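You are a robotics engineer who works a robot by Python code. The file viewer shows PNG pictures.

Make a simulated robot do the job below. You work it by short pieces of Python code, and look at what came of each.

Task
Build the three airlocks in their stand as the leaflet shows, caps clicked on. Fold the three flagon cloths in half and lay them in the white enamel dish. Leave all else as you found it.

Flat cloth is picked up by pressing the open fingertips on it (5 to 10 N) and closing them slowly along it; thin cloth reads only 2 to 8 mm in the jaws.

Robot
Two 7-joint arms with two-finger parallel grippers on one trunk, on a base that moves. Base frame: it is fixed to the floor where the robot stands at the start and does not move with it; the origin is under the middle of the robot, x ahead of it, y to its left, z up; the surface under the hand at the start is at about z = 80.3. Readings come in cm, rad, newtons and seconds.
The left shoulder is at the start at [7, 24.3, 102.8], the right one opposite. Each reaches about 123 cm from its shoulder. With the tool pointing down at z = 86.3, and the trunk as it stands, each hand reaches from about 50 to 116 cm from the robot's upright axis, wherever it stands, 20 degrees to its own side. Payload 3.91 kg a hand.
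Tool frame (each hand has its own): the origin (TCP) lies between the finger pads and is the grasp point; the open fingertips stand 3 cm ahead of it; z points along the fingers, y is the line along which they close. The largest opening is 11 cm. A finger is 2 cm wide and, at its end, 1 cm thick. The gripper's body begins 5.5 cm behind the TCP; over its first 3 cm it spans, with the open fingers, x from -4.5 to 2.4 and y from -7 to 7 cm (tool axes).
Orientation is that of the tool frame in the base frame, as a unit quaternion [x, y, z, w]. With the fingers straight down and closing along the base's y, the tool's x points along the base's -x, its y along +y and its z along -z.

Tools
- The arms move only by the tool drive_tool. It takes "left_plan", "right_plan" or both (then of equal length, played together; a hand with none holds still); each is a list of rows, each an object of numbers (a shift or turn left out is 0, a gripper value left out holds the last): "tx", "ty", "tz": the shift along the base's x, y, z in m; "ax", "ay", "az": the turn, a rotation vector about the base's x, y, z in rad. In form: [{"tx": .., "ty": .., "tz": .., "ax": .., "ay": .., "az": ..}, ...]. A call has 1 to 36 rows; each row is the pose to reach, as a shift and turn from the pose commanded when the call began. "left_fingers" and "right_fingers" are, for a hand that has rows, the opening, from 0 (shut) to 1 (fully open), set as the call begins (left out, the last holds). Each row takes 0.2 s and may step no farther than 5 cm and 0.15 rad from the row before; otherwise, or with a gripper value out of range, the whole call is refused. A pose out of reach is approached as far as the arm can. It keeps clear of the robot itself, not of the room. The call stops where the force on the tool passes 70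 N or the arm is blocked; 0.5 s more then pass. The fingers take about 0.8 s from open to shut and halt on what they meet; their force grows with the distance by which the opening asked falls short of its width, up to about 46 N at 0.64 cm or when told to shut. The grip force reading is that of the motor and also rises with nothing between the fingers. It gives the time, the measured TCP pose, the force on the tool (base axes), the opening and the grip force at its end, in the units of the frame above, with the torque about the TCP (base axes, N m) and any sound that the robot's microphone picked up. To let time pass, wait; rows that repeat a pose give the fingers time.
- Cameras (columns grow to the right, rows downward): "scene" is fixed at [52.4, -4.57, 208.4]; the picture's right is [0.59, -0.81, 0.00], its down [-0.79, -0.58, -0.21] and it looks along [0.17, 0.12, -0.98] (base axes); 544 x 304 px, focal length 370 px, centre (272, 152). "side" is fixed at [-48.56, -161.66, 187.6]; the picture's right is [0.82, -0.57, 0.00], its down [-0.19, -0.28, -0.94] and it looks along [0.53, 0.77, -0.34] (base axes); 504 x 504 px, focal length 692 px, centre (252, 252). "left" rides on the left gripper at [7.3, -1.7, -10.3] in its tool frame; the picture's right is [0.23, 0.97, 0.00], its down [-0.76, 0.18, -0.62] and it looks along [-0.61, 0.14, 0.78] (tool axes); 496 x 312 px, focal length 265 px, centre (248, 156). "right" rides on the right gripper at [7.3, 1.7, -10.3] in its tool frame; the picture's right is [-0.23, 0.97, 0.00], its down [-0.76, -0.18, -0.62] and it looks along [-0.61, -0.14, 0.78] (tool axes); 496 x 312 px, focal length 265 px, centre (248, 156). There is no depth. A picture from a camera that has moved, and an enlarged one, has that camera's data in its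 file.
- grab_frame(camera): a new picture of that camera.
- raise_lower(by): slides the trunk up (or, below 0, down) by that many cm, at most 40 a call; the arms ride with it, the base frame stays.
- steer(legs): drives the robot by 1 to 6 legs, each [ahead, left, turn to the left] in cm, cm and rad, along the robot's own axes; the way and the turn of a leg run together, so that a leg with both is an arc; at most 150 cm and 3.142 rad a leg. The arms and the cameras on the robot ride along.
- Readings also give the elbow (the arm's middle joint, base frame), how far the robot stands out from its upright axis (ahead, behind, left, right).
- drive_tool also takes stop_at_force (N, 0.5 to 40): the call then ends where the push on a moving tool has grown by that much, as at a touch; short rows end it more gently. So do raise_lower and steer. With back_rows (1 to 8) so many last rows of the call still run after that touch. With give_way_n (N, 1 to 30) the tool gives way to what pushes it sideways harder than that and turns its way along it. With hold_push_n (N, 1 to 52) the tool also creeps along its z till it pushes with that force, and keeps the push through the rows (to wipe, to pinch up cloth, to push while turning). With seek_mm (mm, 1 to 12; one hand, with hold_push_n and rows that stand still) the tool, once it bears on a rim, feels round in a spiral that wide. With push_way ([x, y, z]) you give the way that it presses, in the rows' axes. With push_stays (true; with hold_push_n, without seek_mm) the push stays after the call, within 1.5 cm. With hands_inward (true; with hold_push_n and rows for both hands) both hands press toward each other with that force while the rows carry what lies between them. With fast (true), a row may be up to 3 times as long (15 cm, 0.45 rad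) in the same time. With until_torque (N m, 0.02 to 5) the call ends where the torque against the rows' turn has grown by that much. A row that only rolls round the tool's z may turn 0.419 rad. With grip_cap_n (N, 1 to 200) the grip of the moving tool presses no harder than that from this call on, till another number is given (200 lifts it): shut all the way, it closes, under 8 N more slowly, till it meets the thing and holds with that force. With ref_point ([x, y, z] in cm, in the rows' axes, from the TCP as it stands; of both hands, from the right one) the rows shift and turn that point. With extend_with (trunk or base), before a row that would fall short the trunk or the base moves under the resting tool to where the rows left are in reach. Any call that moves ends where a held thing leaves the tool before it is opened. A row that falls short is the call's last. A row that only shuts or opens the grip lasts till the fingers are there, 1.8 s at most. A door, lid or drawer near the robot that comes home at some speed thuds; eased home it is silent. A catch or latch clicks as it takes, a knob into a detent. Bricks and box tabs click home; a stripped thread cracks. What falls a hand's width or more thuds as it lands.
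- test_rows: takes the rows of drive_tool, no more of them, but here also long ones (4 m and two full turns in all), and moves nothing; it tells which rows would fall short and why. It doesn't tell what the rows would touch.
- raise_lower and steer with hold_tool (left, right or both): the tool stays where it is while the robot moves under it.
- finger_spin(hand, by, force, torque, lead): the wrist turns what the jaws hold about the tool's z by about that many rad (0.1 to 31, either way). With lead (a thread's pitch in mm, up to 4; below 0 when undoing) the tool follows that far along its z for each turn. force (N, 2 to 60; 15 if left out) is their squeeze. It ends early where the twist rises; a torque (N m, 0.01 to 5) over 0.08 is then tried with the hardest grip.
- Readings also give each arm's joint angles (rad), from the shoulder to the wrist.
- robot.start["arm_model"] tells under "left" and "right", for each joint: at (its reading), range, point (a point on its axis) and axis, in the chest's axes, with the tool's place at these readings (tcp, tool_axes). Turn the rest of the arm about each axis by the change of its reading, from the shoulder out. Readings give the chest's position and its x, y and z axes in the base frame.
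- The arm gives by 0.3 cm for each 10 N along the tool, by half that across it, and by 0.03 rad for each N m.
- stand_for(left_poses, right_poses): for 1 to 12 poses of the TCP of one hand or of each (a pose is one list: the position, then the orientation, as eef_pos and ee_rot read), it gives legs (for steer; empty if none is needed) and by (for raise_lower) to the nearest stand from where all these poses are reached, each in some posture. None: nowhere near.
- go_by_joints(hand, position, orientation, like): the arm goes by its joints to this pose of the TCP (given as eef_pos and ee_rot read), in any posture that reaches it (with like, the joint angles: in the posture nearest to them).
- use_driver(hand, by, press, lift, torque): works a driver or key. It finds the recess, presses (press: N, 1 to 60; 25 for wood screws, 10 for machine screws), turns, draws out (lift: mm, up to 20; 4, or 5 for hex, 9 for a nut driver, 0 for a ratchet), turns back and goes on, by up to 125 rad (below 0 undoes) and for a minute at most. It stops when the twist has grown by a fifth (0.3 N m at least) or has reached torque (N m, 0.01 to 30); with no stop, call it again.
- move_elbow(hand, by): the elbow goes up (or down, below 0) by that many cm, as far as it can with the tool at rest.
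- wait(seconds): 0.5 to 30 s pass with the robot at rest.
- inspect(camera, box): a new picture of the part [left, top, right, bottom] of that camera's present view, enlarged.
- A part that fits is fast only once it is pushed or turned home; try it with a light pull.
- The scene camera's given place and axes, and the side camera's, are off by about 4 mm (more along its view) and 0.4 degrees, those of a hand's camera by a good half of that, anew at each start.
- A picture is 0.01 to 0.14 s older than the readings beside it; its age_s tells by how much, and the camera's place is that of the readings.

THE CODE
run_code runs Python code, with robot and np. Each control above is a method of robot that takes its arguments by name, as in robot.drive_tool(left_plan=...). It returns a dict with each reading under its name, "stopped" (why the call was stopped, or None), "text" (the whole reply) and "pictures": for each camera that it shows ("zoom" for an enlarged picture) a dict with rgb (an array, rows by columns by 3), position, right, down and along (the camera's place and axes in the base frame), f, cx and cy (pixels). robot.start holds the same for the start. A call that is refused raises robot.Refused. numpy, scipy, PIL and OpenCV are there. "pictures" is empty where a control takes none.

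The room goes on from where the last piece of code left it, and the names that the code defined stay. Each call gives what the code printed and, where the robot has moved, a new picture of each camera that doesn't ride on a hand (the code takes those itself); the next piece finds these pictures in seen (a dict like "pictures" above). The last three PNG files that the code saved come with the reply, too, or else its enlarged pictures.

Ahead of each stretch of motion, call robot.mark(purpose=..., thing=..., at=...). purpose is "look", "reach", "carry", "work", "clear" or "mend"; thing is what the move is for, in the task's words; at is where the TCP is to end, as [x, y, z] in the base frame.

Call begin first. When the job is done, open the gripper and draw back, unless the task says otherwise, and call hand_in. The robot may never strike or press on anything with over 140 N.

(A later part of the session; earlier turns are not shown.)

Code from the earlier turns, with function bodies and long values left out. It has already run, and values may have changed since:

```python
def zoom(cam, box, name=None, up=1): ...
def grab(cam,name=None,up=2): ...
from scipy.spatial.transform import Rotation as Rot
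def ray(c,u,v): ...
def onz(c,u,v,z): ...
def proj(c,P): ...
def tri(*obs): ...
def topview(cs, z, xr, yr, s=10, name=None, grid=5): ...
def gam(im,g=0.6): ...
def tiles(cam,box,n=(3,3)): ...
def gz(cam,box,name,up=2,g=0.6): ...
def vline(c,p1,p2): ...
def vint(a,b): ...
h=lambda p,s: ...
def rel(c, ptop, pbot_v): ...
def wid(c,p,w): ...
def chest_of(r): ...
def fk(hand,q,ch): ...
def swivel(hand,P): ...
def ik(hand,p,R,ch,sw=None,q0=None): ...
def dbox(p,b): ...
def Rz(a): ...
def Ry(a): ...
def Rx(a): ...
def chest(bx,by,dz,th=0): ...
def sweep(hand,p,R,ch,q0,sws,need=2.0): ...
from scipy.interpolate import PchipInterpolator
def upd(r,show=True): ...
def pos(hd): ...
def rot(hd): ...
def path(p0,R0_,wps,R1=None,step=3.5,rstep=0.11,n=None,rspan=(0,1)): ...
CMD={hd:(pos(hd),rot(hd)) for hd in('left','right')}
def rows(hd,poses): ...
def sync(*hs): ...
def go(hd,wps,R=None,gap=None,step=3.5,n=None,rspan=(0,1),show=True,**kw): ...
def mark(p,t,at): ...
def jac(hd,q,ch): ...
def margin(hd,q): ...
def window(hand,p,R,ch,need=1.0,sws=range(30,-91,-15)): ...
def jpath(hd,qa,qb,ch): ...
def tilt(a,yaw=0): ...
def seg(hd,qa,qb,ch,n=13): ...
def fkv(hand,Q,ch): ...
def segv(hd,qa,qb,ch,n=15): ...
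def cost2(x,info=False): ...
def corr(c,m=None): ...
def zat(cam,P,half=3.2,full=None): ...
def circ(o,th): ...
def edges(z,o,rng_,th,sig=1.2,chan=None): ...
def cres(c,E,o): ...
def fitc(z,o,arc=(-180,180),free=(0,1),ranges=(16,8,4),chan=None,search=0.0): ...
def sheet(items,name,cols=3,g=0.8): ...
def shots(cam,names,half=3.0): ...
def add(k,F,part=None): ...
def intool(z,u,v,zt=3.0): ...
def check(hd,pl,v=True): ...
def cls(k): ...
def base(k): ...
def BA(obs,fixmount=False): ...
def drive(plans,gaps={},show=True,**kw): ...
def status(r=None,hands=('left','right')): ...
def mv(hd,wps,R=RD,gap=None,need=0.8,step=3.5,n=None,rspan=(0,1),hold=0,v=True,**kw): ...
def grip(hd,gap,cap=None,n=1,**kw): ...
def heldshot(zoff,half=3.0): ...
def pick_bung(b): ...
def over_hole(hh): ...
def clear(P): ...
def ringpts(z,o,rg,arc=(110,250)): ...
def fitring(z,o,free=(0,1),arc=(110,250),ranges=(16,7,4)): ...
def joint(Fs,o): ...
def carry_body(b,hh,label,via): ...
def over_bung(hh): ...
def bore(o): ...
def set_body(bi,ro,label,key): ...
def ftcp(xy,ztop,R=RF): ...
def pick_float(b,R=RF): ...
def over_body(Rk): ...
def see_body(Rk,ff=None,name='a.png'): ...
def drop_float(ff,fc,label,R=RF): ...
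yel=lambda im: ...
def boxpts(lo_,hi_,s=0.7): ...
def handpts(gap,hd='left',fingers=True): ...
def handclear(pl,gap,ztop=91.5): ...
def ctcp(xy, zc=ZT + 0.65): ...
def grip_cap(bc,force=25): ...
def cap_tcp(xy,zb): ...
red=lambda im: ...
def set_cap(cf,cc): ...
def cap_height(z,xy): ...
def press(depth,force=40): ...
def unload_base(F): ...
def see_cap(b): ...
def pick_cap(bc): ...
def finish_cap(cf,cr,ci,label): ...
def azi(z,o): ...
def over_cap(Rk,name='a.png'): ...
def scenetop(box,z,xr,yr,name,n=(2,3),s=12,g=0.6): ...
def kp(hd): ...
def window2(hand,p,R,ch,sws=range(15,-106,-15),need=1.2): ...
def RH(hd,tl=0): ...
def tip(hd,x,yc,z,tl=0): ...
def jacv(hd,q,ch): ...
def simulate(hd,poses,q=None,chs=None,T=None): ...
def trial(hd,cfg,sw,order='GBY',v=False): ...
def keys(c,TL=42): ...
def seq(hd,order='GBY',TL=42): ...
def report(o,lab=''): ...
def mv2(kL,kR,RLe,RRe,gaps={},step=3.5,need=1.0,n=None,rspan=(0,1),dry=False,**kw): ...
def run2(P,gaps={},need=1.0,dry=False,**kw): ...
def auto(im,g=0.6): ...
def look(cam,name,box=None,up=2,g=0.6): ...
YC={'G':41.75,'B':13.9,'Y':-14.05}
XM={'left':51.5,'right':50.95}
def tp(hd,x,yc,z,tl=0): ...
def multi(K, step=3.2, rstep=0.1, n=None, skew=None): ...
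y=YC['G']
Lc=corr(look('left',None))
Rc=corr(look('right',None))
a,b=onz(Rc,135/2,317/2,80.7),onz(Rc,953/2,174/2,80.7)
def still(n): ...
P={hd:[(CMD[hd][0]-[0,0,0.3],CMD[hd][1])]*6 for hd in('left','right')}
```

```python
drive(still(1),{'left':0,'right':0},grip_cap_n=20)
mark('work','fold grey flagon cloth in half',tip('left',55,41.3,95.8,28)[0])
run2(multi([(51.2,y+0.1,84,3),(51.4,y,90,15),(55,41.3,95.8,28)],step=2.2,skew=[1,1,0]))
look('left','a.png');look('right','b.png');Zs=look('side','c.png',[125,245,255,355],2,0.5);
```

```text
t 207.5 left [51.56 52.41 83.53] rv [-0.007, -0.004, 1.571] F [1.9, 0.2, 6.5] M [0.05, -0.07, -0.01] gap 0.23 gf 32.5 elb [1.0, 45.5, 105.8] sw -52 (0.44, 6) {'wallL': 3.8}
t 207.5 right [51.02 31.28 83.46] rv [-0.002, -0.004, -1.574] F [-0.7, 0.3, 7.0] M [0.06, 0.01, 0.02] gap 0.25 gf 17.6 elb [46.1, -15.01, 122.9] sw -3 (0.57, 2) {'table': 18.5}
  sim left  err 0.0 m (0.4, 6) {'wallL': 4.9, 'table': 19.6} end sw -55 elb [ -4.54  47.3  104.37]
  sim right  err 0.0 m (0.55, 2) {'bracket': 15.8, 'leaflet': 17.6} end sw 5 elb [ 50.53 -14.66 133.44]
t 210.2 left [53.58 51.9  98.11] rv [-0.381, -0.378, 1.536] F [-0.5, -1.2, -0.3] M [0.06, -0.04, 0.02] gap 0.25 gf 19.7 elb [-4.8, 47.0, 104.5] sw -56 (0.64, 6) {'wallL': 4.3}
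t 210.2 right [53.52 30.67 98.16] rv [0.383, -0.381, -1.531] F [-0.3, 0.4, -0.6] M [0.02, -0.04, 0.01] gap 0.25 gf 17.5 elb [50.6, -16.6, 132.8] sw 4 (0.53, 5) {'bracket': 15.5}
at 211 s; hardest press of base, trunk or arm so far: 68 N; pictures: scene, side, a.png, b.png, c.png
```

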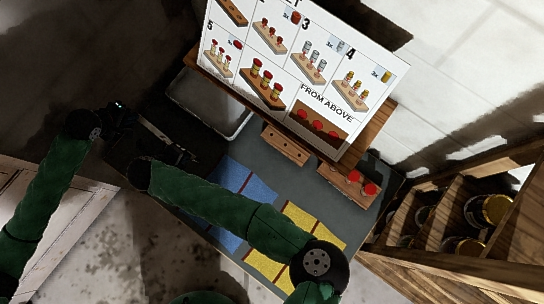

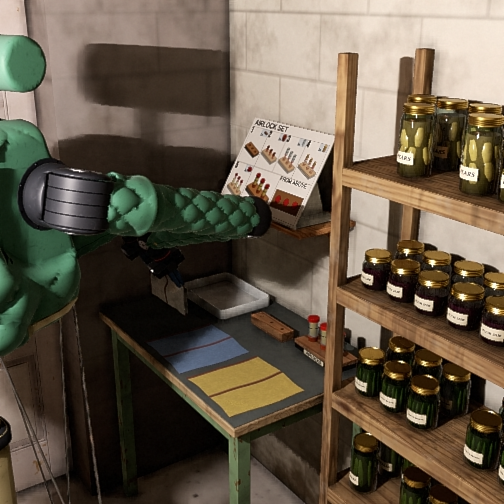

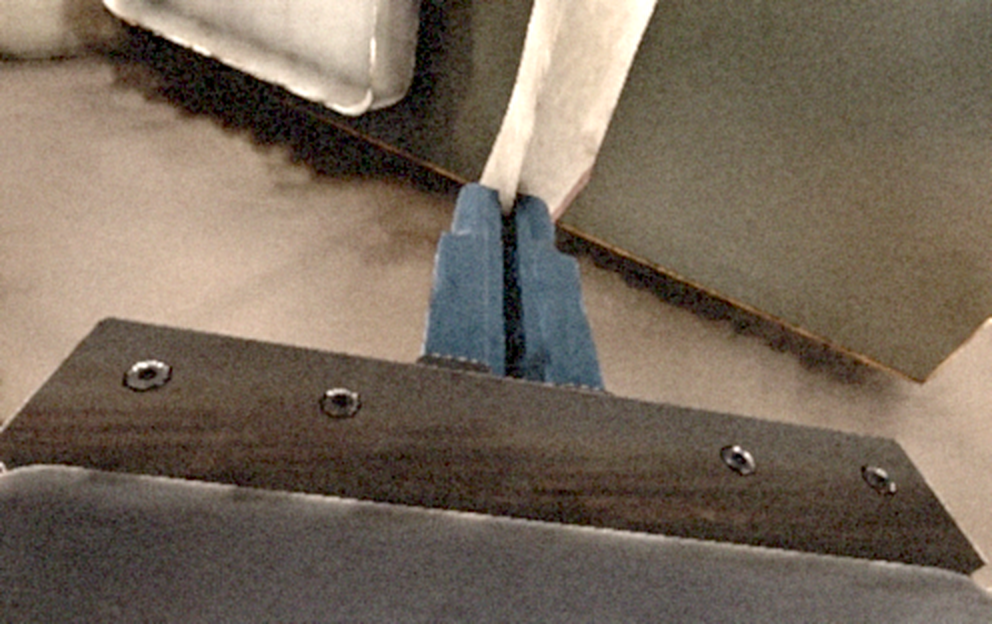

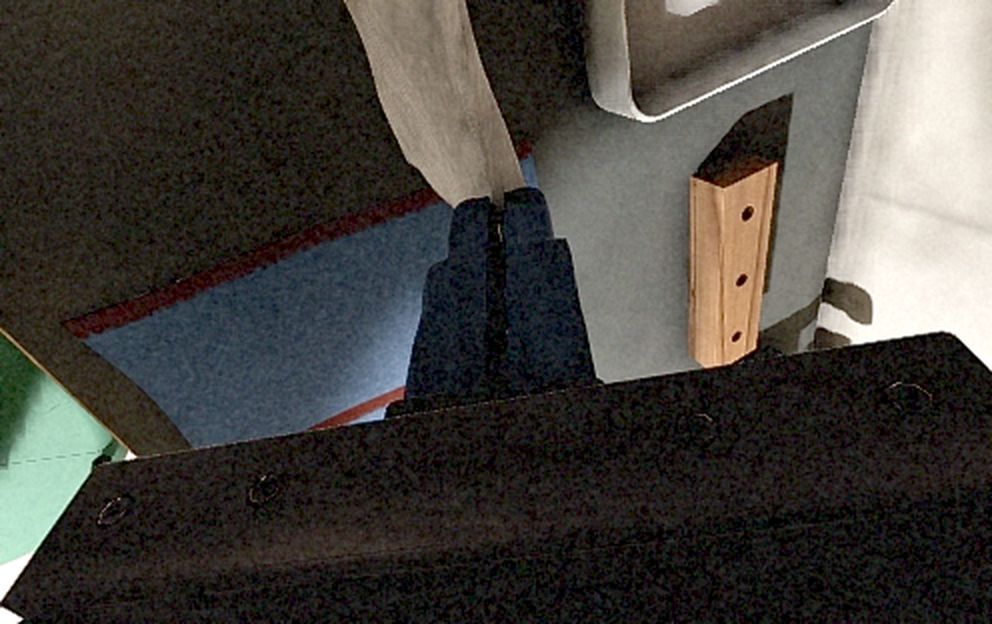

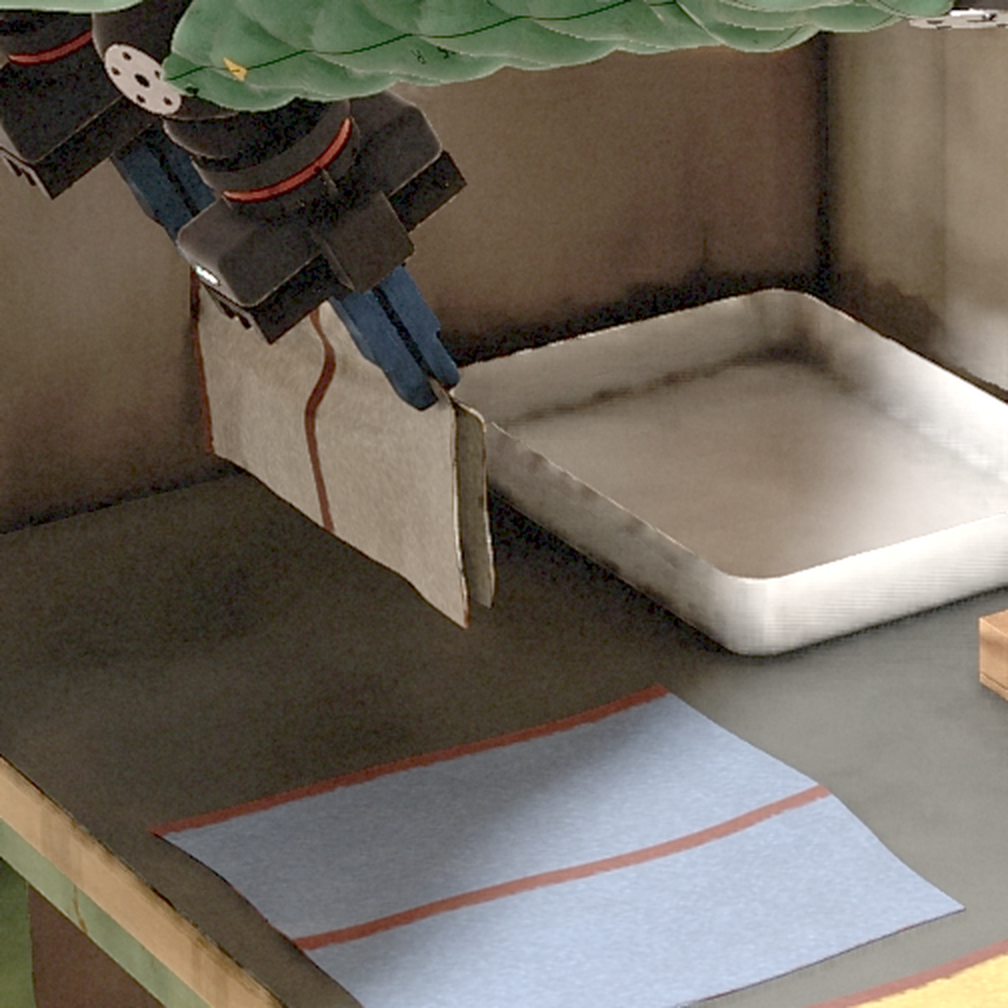

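```python
YD=40.75
mark('carry','grey flagon cloth into the white enamel dish',tip('left',74.3,YD,82.4,26)[0])
run2(multi([(63,YD,96,33),(71,YD,95.7,36),(79,YD,93.8,40),(85.2,YD,92.8,42)],step=2.6,skew=[0]*4))
look('left','a.png');look('right','b.png');Zs=look('side','c.png',[170,245,290,345],2,0.5);
```

```text
sim left  err 0.0 m (0.5, 2) {'wallL': 5.6, 'shelf': 10.8} end sw -67 elb [ 21.78  37.79 116.87]
  sim right  err 0.0 m (0.46, 5) {'shelf': 3.7, 'leaflet': 5.4} end sw 11 elb [ 47.81  -8.24 130.88]
t 215.0 left [83.2  51.25 94.96] rv [-0.566, -0.57, 1.498] F [-0.2, -0.9, -0.2] M [0.03, 0.01, 0.03] gap 0.25 gf 19.4 elb [21.3, 37.7, 117.1] sw -67 (0.51, 2) {'wallL': 5.1}
t 215.0 right [83.26 30.12 94.95] rv [0.575, -0.573, -1.494] F [-0.2, 0.1, -0.6] M [0.03, -0.05, 0.04] gap 0.25 gf 17.6 elb [48.5, -11.0, 131.3] sw 11 (0.43, 5) {'shelf': 3.4}
at 216 s; hardest press of base, trunk or arm so far: 68 N; pictures: scene, side, a.png, b.png, c.png
```

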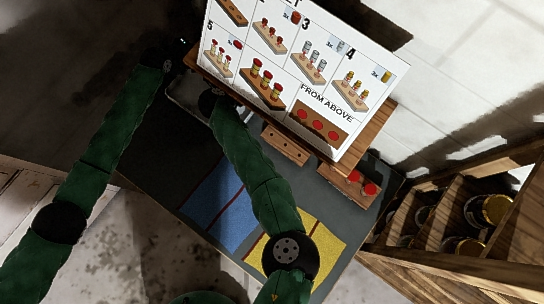

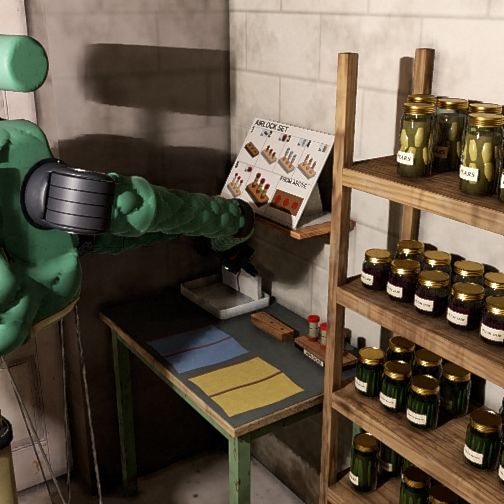

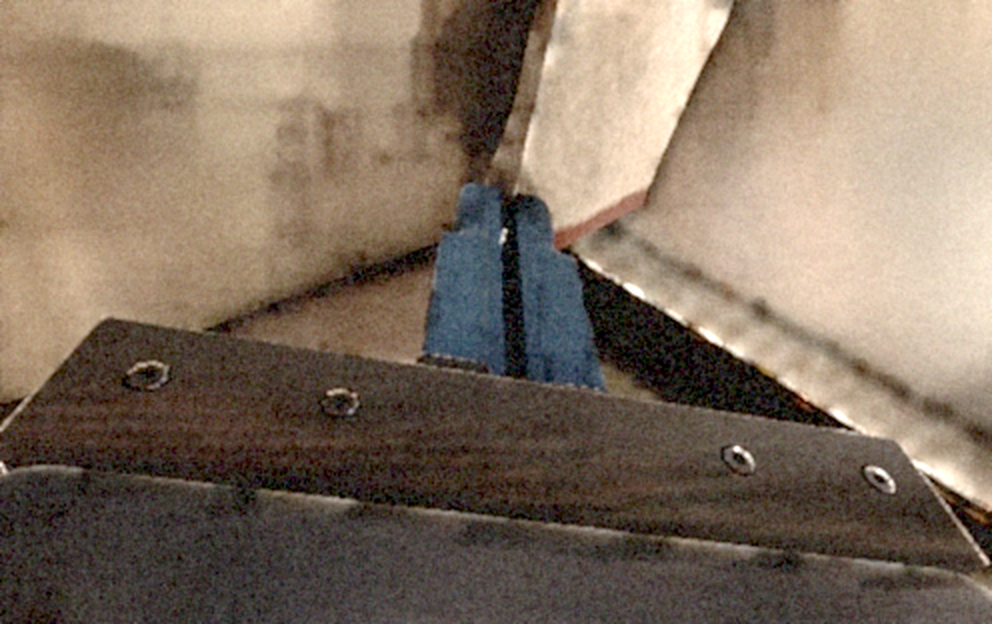

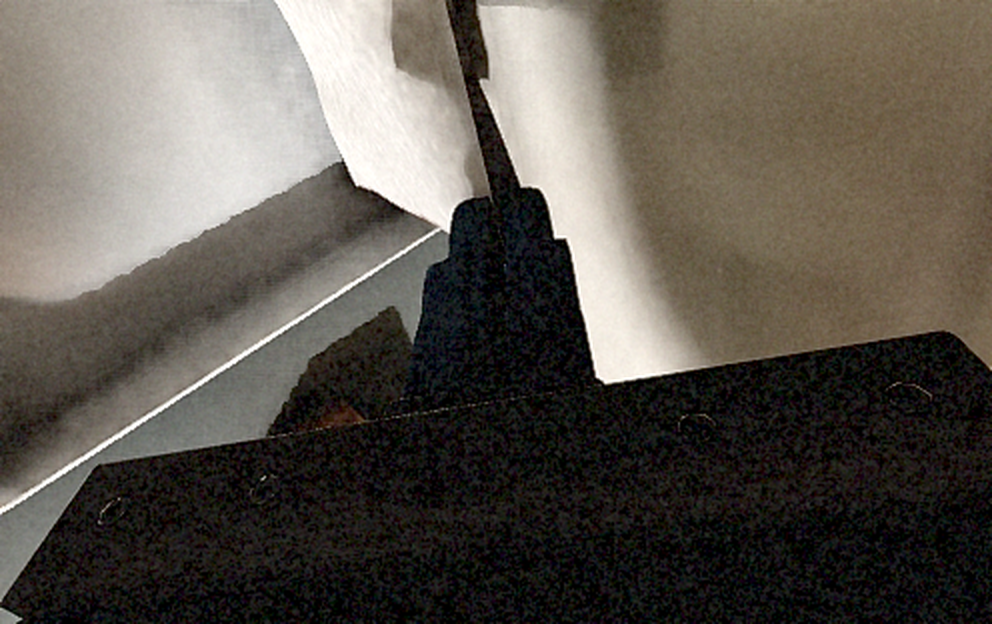

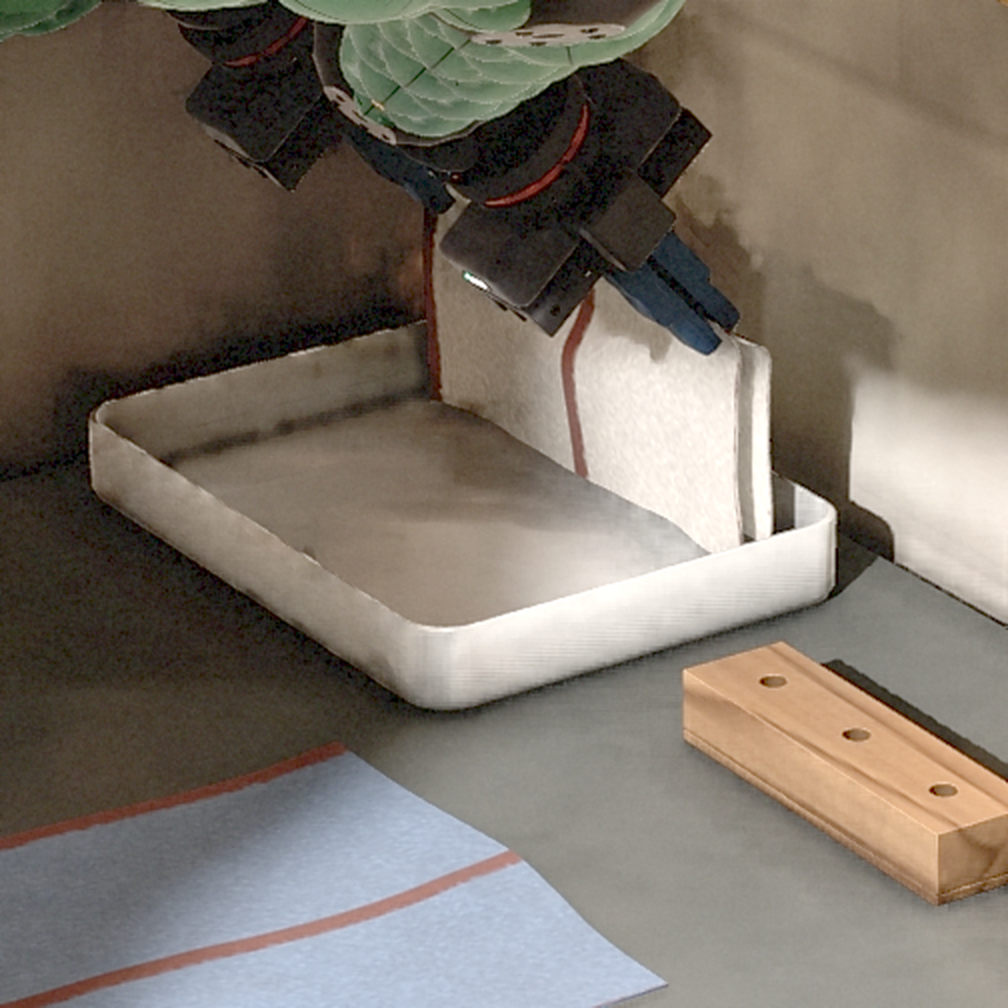

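```python
run2(multi([(84.7,YD,91.4,41),(81.6,YD,88.8,38),(77.6,YD,85.2,34),(74.2,YD,82.4,30)],step=1.7,skew=[0]*4))
look('left','a.png');look('right','b.png');Zs=look('side','c.png',[170,245,290,345],2,0.5);
```

```text
sim left  err 0.0 m (0.5, 2) {'wallL': 6.0, 'shelf': 11.2} end sw -63 elb [ 14.27  39.34 109.5 ]
  sim right  err 0.0 m (0.47, 2) {'shelf': 4.2, 'leaflet': 5.9} end sw 6 elb [ 46.75  -9.75 125.7 ]
t 220.0 left [72.69 51.4  85.06] rv [-0.415, -0.413, 1.532] F [-0.5, -1.7, 0.3] M [-0.01, -0.04, -0.01] gap 0.25 gf 19.4 elb [13.9, 39.3, 110.3] sw -63 (0.59, 2) {'wallL': 4.9}
t 220.0 right [72.7  30.14 85.13] rv [0.41, -0.408, -1.53] F [-0.1, 1.0, -0.1] M [0.08, -0.04, 0.05] gap 0.25 gf 17.9 elb [46.9, -11.8, 126.5] sw 8 (0.51, 2) {'shelf': 12.1}
at 220 s; hardest press of base, trunk or arm so far: 68 N; pictures: scene, side, a.png, b.png, c.png
```

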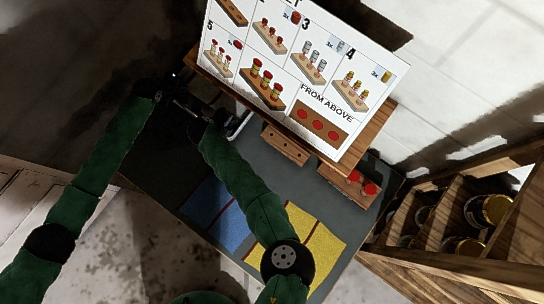

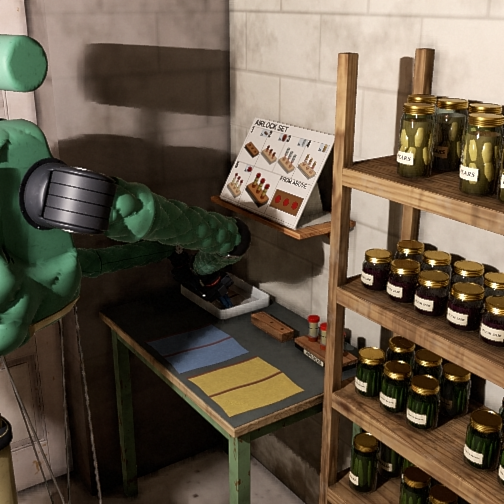

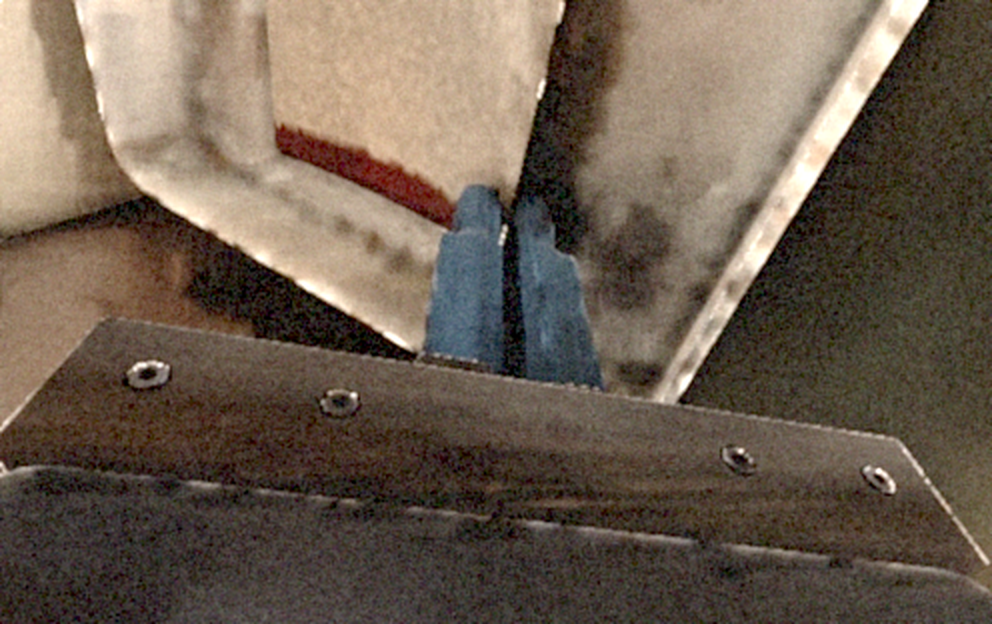

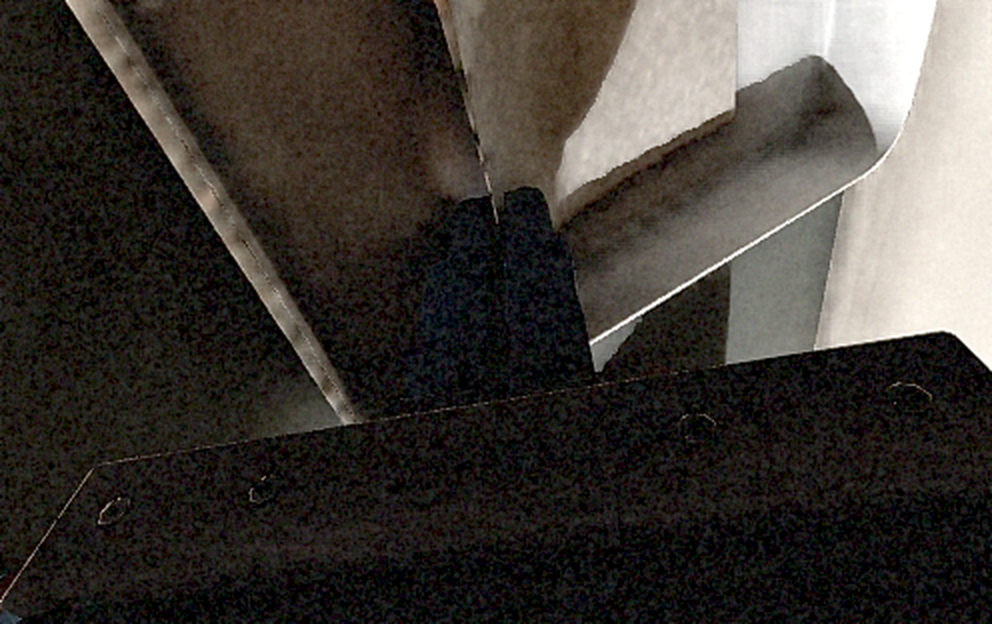

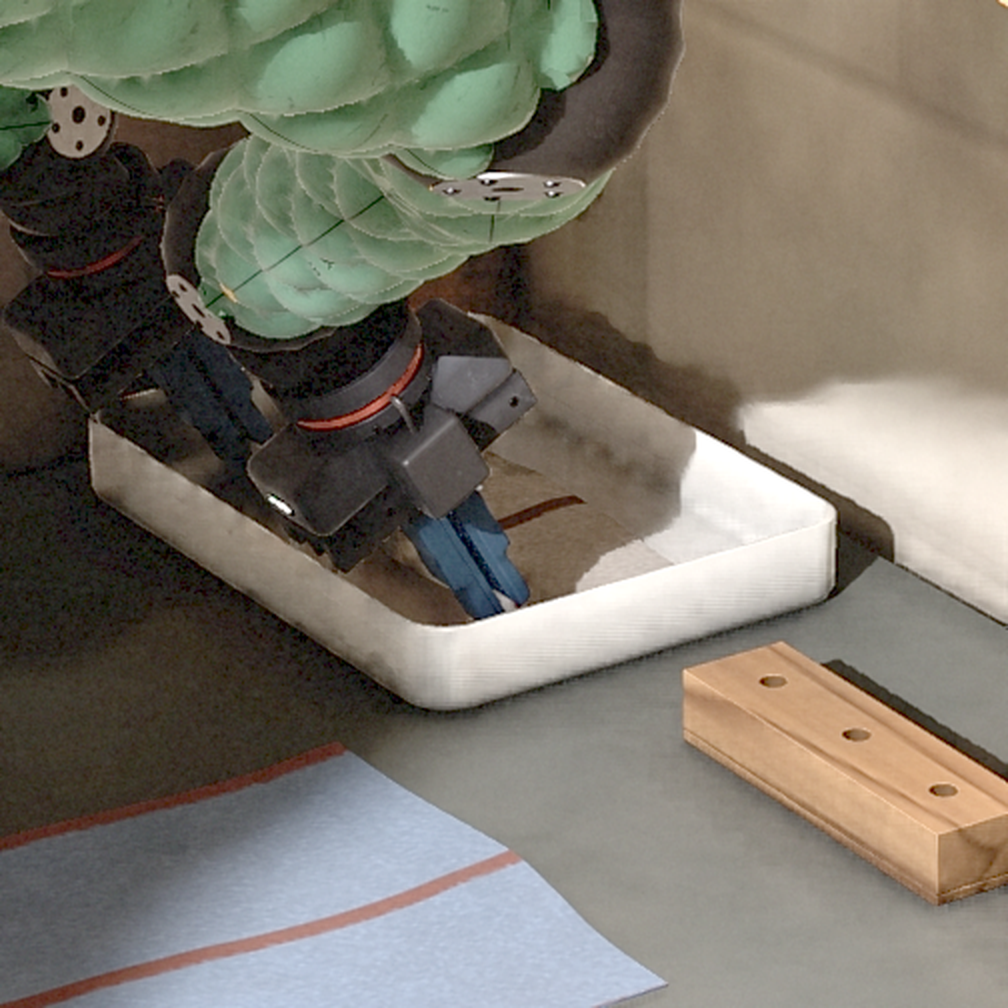

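```python
mark('clear','grey flagon cloth',tip('left',70.2,YD,89.5,30)[0])
drive(still(2),{'left':2.2,'right':2.2})
run2(multi([(72.7,YD,84.3,30),(70.2,YD,89.5,30)],step=2,skew=[0]*2))
Lc=look('left','a.png');Rc=look('right','b.png');Zs=look('side','c.png',[170,245,290,345],2,0.5);
```

```text
t 221.2 left [72.73 51.46 85.01] rv [-0.417, -0.413, 1.532] F [-0.6, -0.3, 0.3] M [0.03, -0.04, 0.01] gap 2.14 gf 0.1 elb [14.0, 39.3, 110.3] sw -63 (0.59, 2) {'wallL': 4.8}
t 221.2 right [72.65 30.16 85.12] rv [0.406, -0.408, -1.531] F [0.1, -0.4, -0.1] M [0.04, 0.0, 0.03] gap 2.16 gf 0.1 elb [46.9, -11.8, 126.5] sw 8 (0.51, 2) {'shelf': 12.1}
  sim left  err 0.0 m (0.6, 2) {'wallL': 5.9, 'shelf': 16.0} end sw -61 elb [  9.16  42.25 107.52]
  sim right  err 0.0 m (0.49, 2) {'shelf': 11.3, 'leaflet': 12.8} end sw 7 elb [ 49.54 -13.11 130.29]
t 222.9 left [68.6  51.34 92.14] rv [-0.408, -0.413, 1.532] F [-0.3, -0.1, -0.4] M [0.01, -0.05, 0.0] gap 2.14 gf 0.0 elb [8.8, 41.9, 107.9] sw -62 (0.67, 2) {'wallL': 4.9}
t 222.9 right [68.72 30.09 92.07] rv [0.417, -0.41, -1.529] F [0.3, -0.7, -0.4] M [0.08, 0.0, 0.05] gap 2.16 gf 0.2 elb [49.5, -15.2, 130.4] sw 7 (0.53, 5) {'shelf': 11.5}
at 223 s; hardest press of base, trunk or arm so far: 68 N; pictures: scene, side, a.png, b.png, c.png
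```

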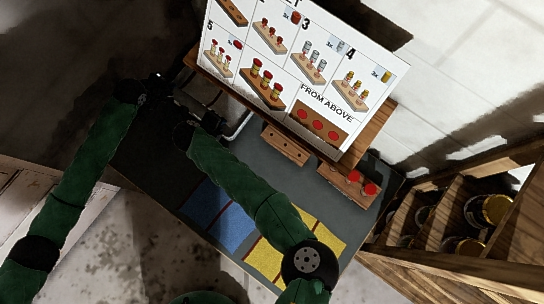

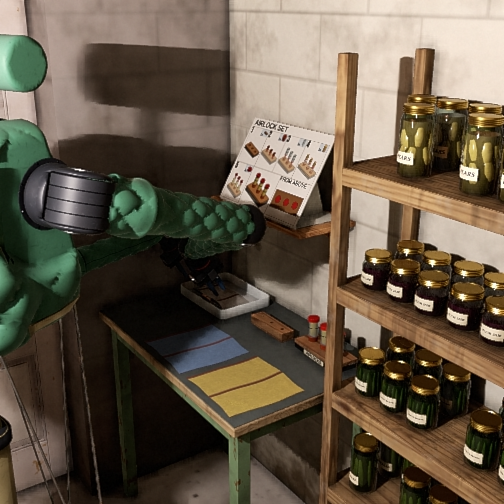

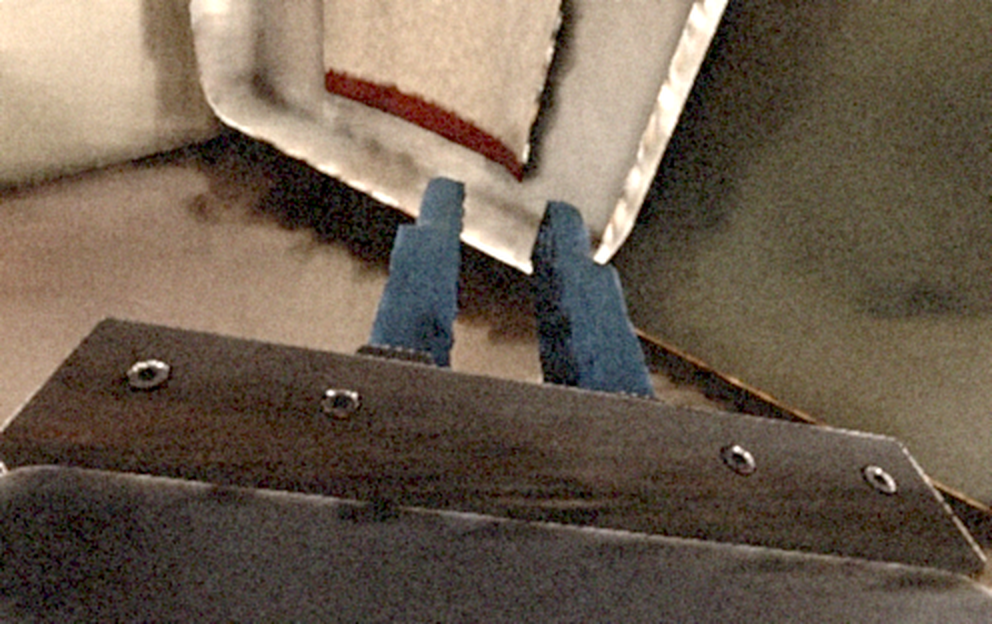

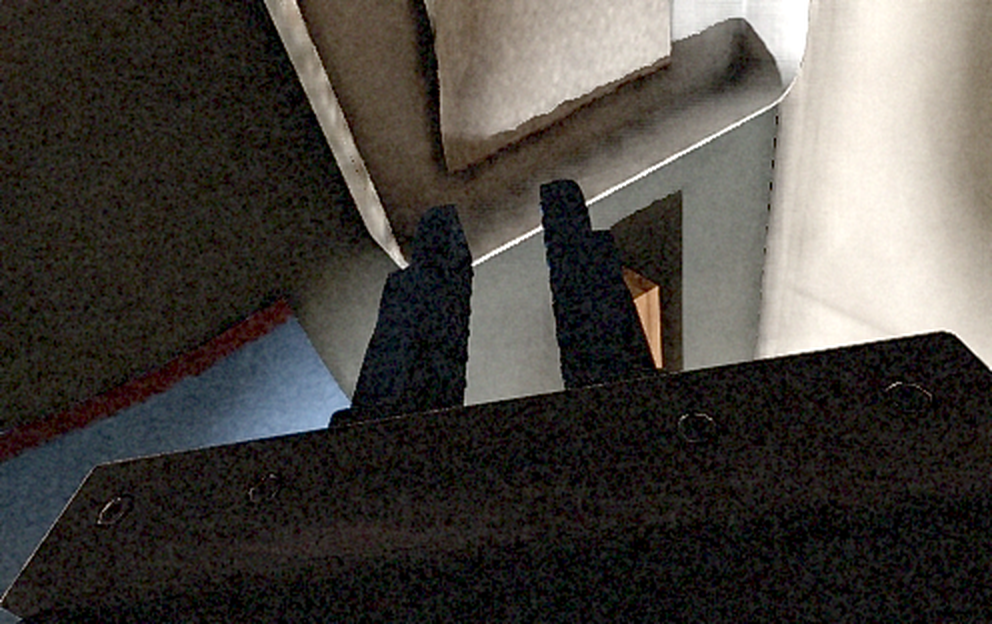

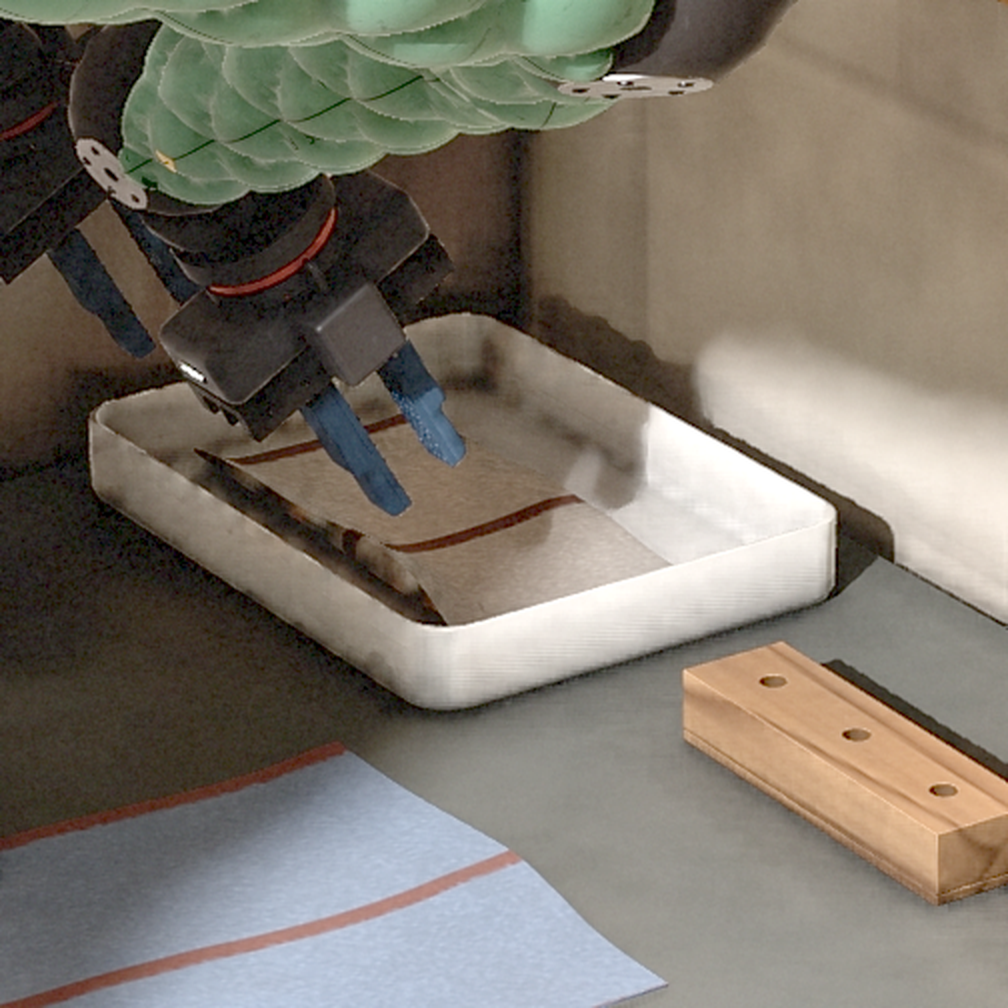

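```python
Lk=corr(Lc);Rk_=corr(Rc)
print('L hem corner',onz(Lk,326/2,90/2,81.2),'R hem corner',onz(Rk_,670/2,65/2,81.2))
for zz in(81.3,82,82.6): print(zz,'fold L',onz(Lk,522/2,180/2,zz),'fold R',onz(Rk_,448/2,172/2,zz))
look('side','a.png',[185,285,245,325],2,0.6);look('left','b.png',[150,0,330,113],2);look('right','c.png',[180,0,360,113],2);
```

```text
L hem corner [84.43 53.87 81.2 ] R hem corner [84.76 28.99 81.2 ]
81.3 fold L [72.93 53.86 81.3 ] fold R [72.14 28.75 81.3 ]
82 fold L [72.67 53.54 82.  ] fold R [71.9  29.04 82.  ]
82.6 fold L [72.44 53.26 82.6 ] fold R [71.69 29.29 82.6 ]
at 223 s; hardest press of base, trunk or arm so far: 68 N; pictures: a.png, b.png, c.png
```

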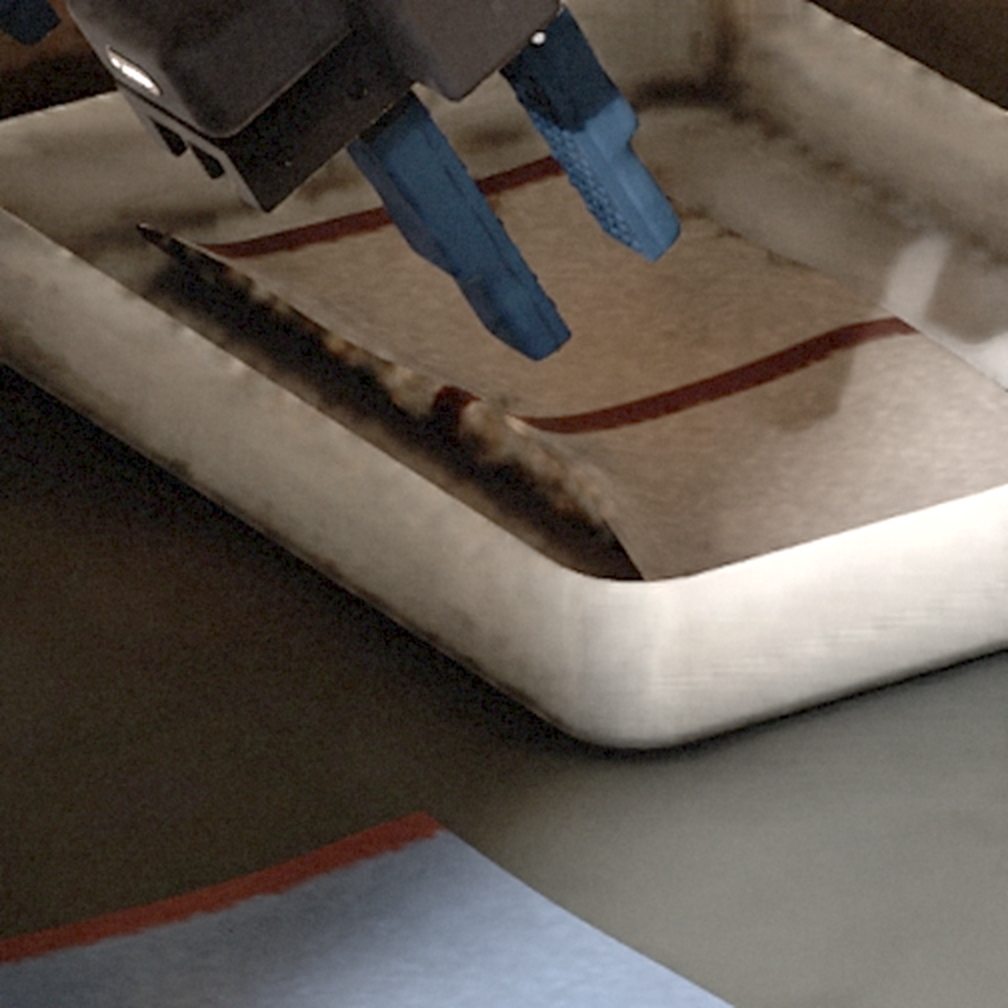

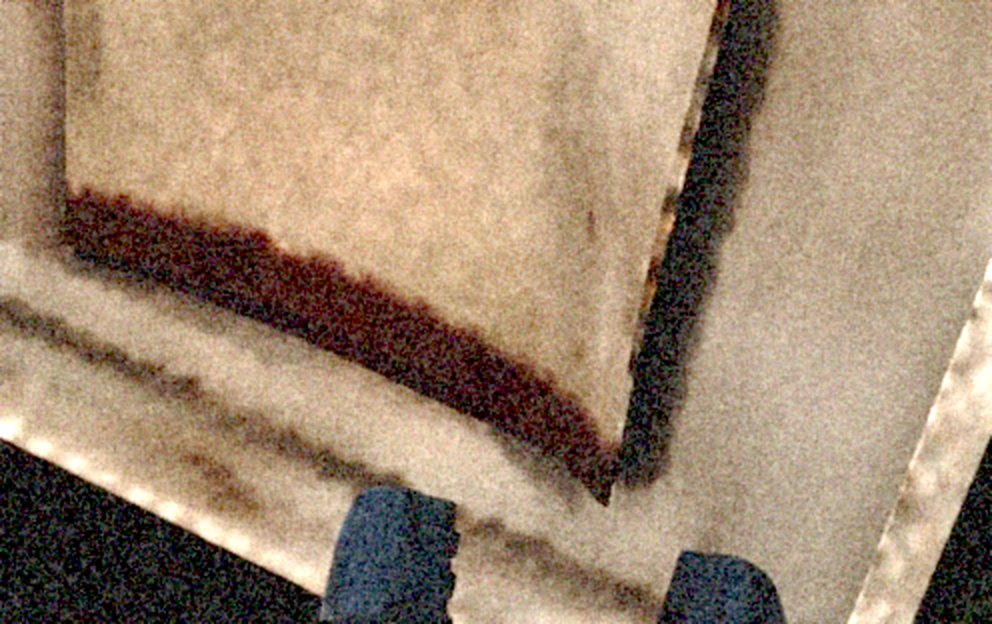

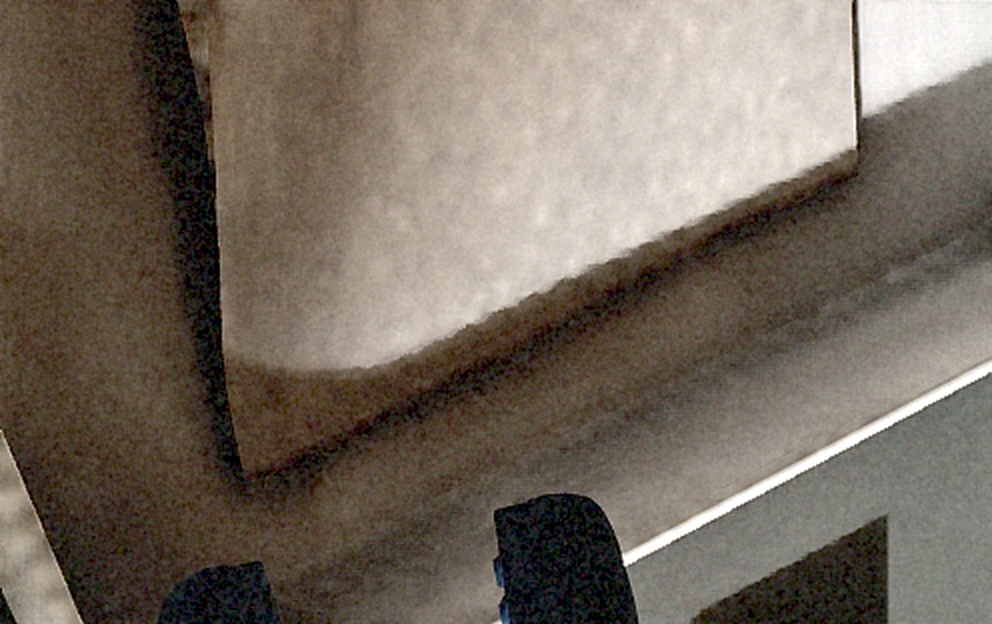

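```python
XM={'left':51.35,'right':50.9};y=14.05
mark('reach','blue flagon cloth',tp('left',51.2,y,80.6)[0])
run2(multi([(62,33,90,23),(53,17,86,9),(51.2,y,82.6,0),(51.2,y,81.1,0)],step=3.5),{'left':4.2,'right':4.2})
Lc=look('left','a.png');Rc=look('right','b.png');look('scene','c.png',[150,50,270,150],2,0.5);
```

```text
sim left  err 0.0 m (0.3, 6) {'wallL': 7.0, 'shelf': 15.9} end sw -56 elb [  3.13  37.62 101.79]
  sim right  err 0.0 m (0.56, 5) {'rack': 8.8, 'shelf': 11.9} end sw 8 elb [ 49.33 -39.04 128.24]
t 226.9 left [51.43 24.63 84.14] rv [0.002, 0.002, 1.568] F [-0.3, -0.1, 0.1] M [0.02, -0.05, -0.01] gap 4.16 gf 0.0 elb [1.4, 33.3, 99.9] sw -64 (0.29, 6) {'table': 17.5}
t 226.9 right [50.9   3.53 84.08] rv [-0.004, -0.002, -1.578] F [-0.2, -1.0, 0.0] M [0.14, -0.04, 0.0] gap 4.16 gf 0.0 elb [48.7, -40.4, 128.1] sw 8 (0.69, 3) {'rack': 11.1}
at 227 s; hardest press of base, trunk or arm so far: 68 N; pictures: scene, side, a.png, b.png, c.png
```

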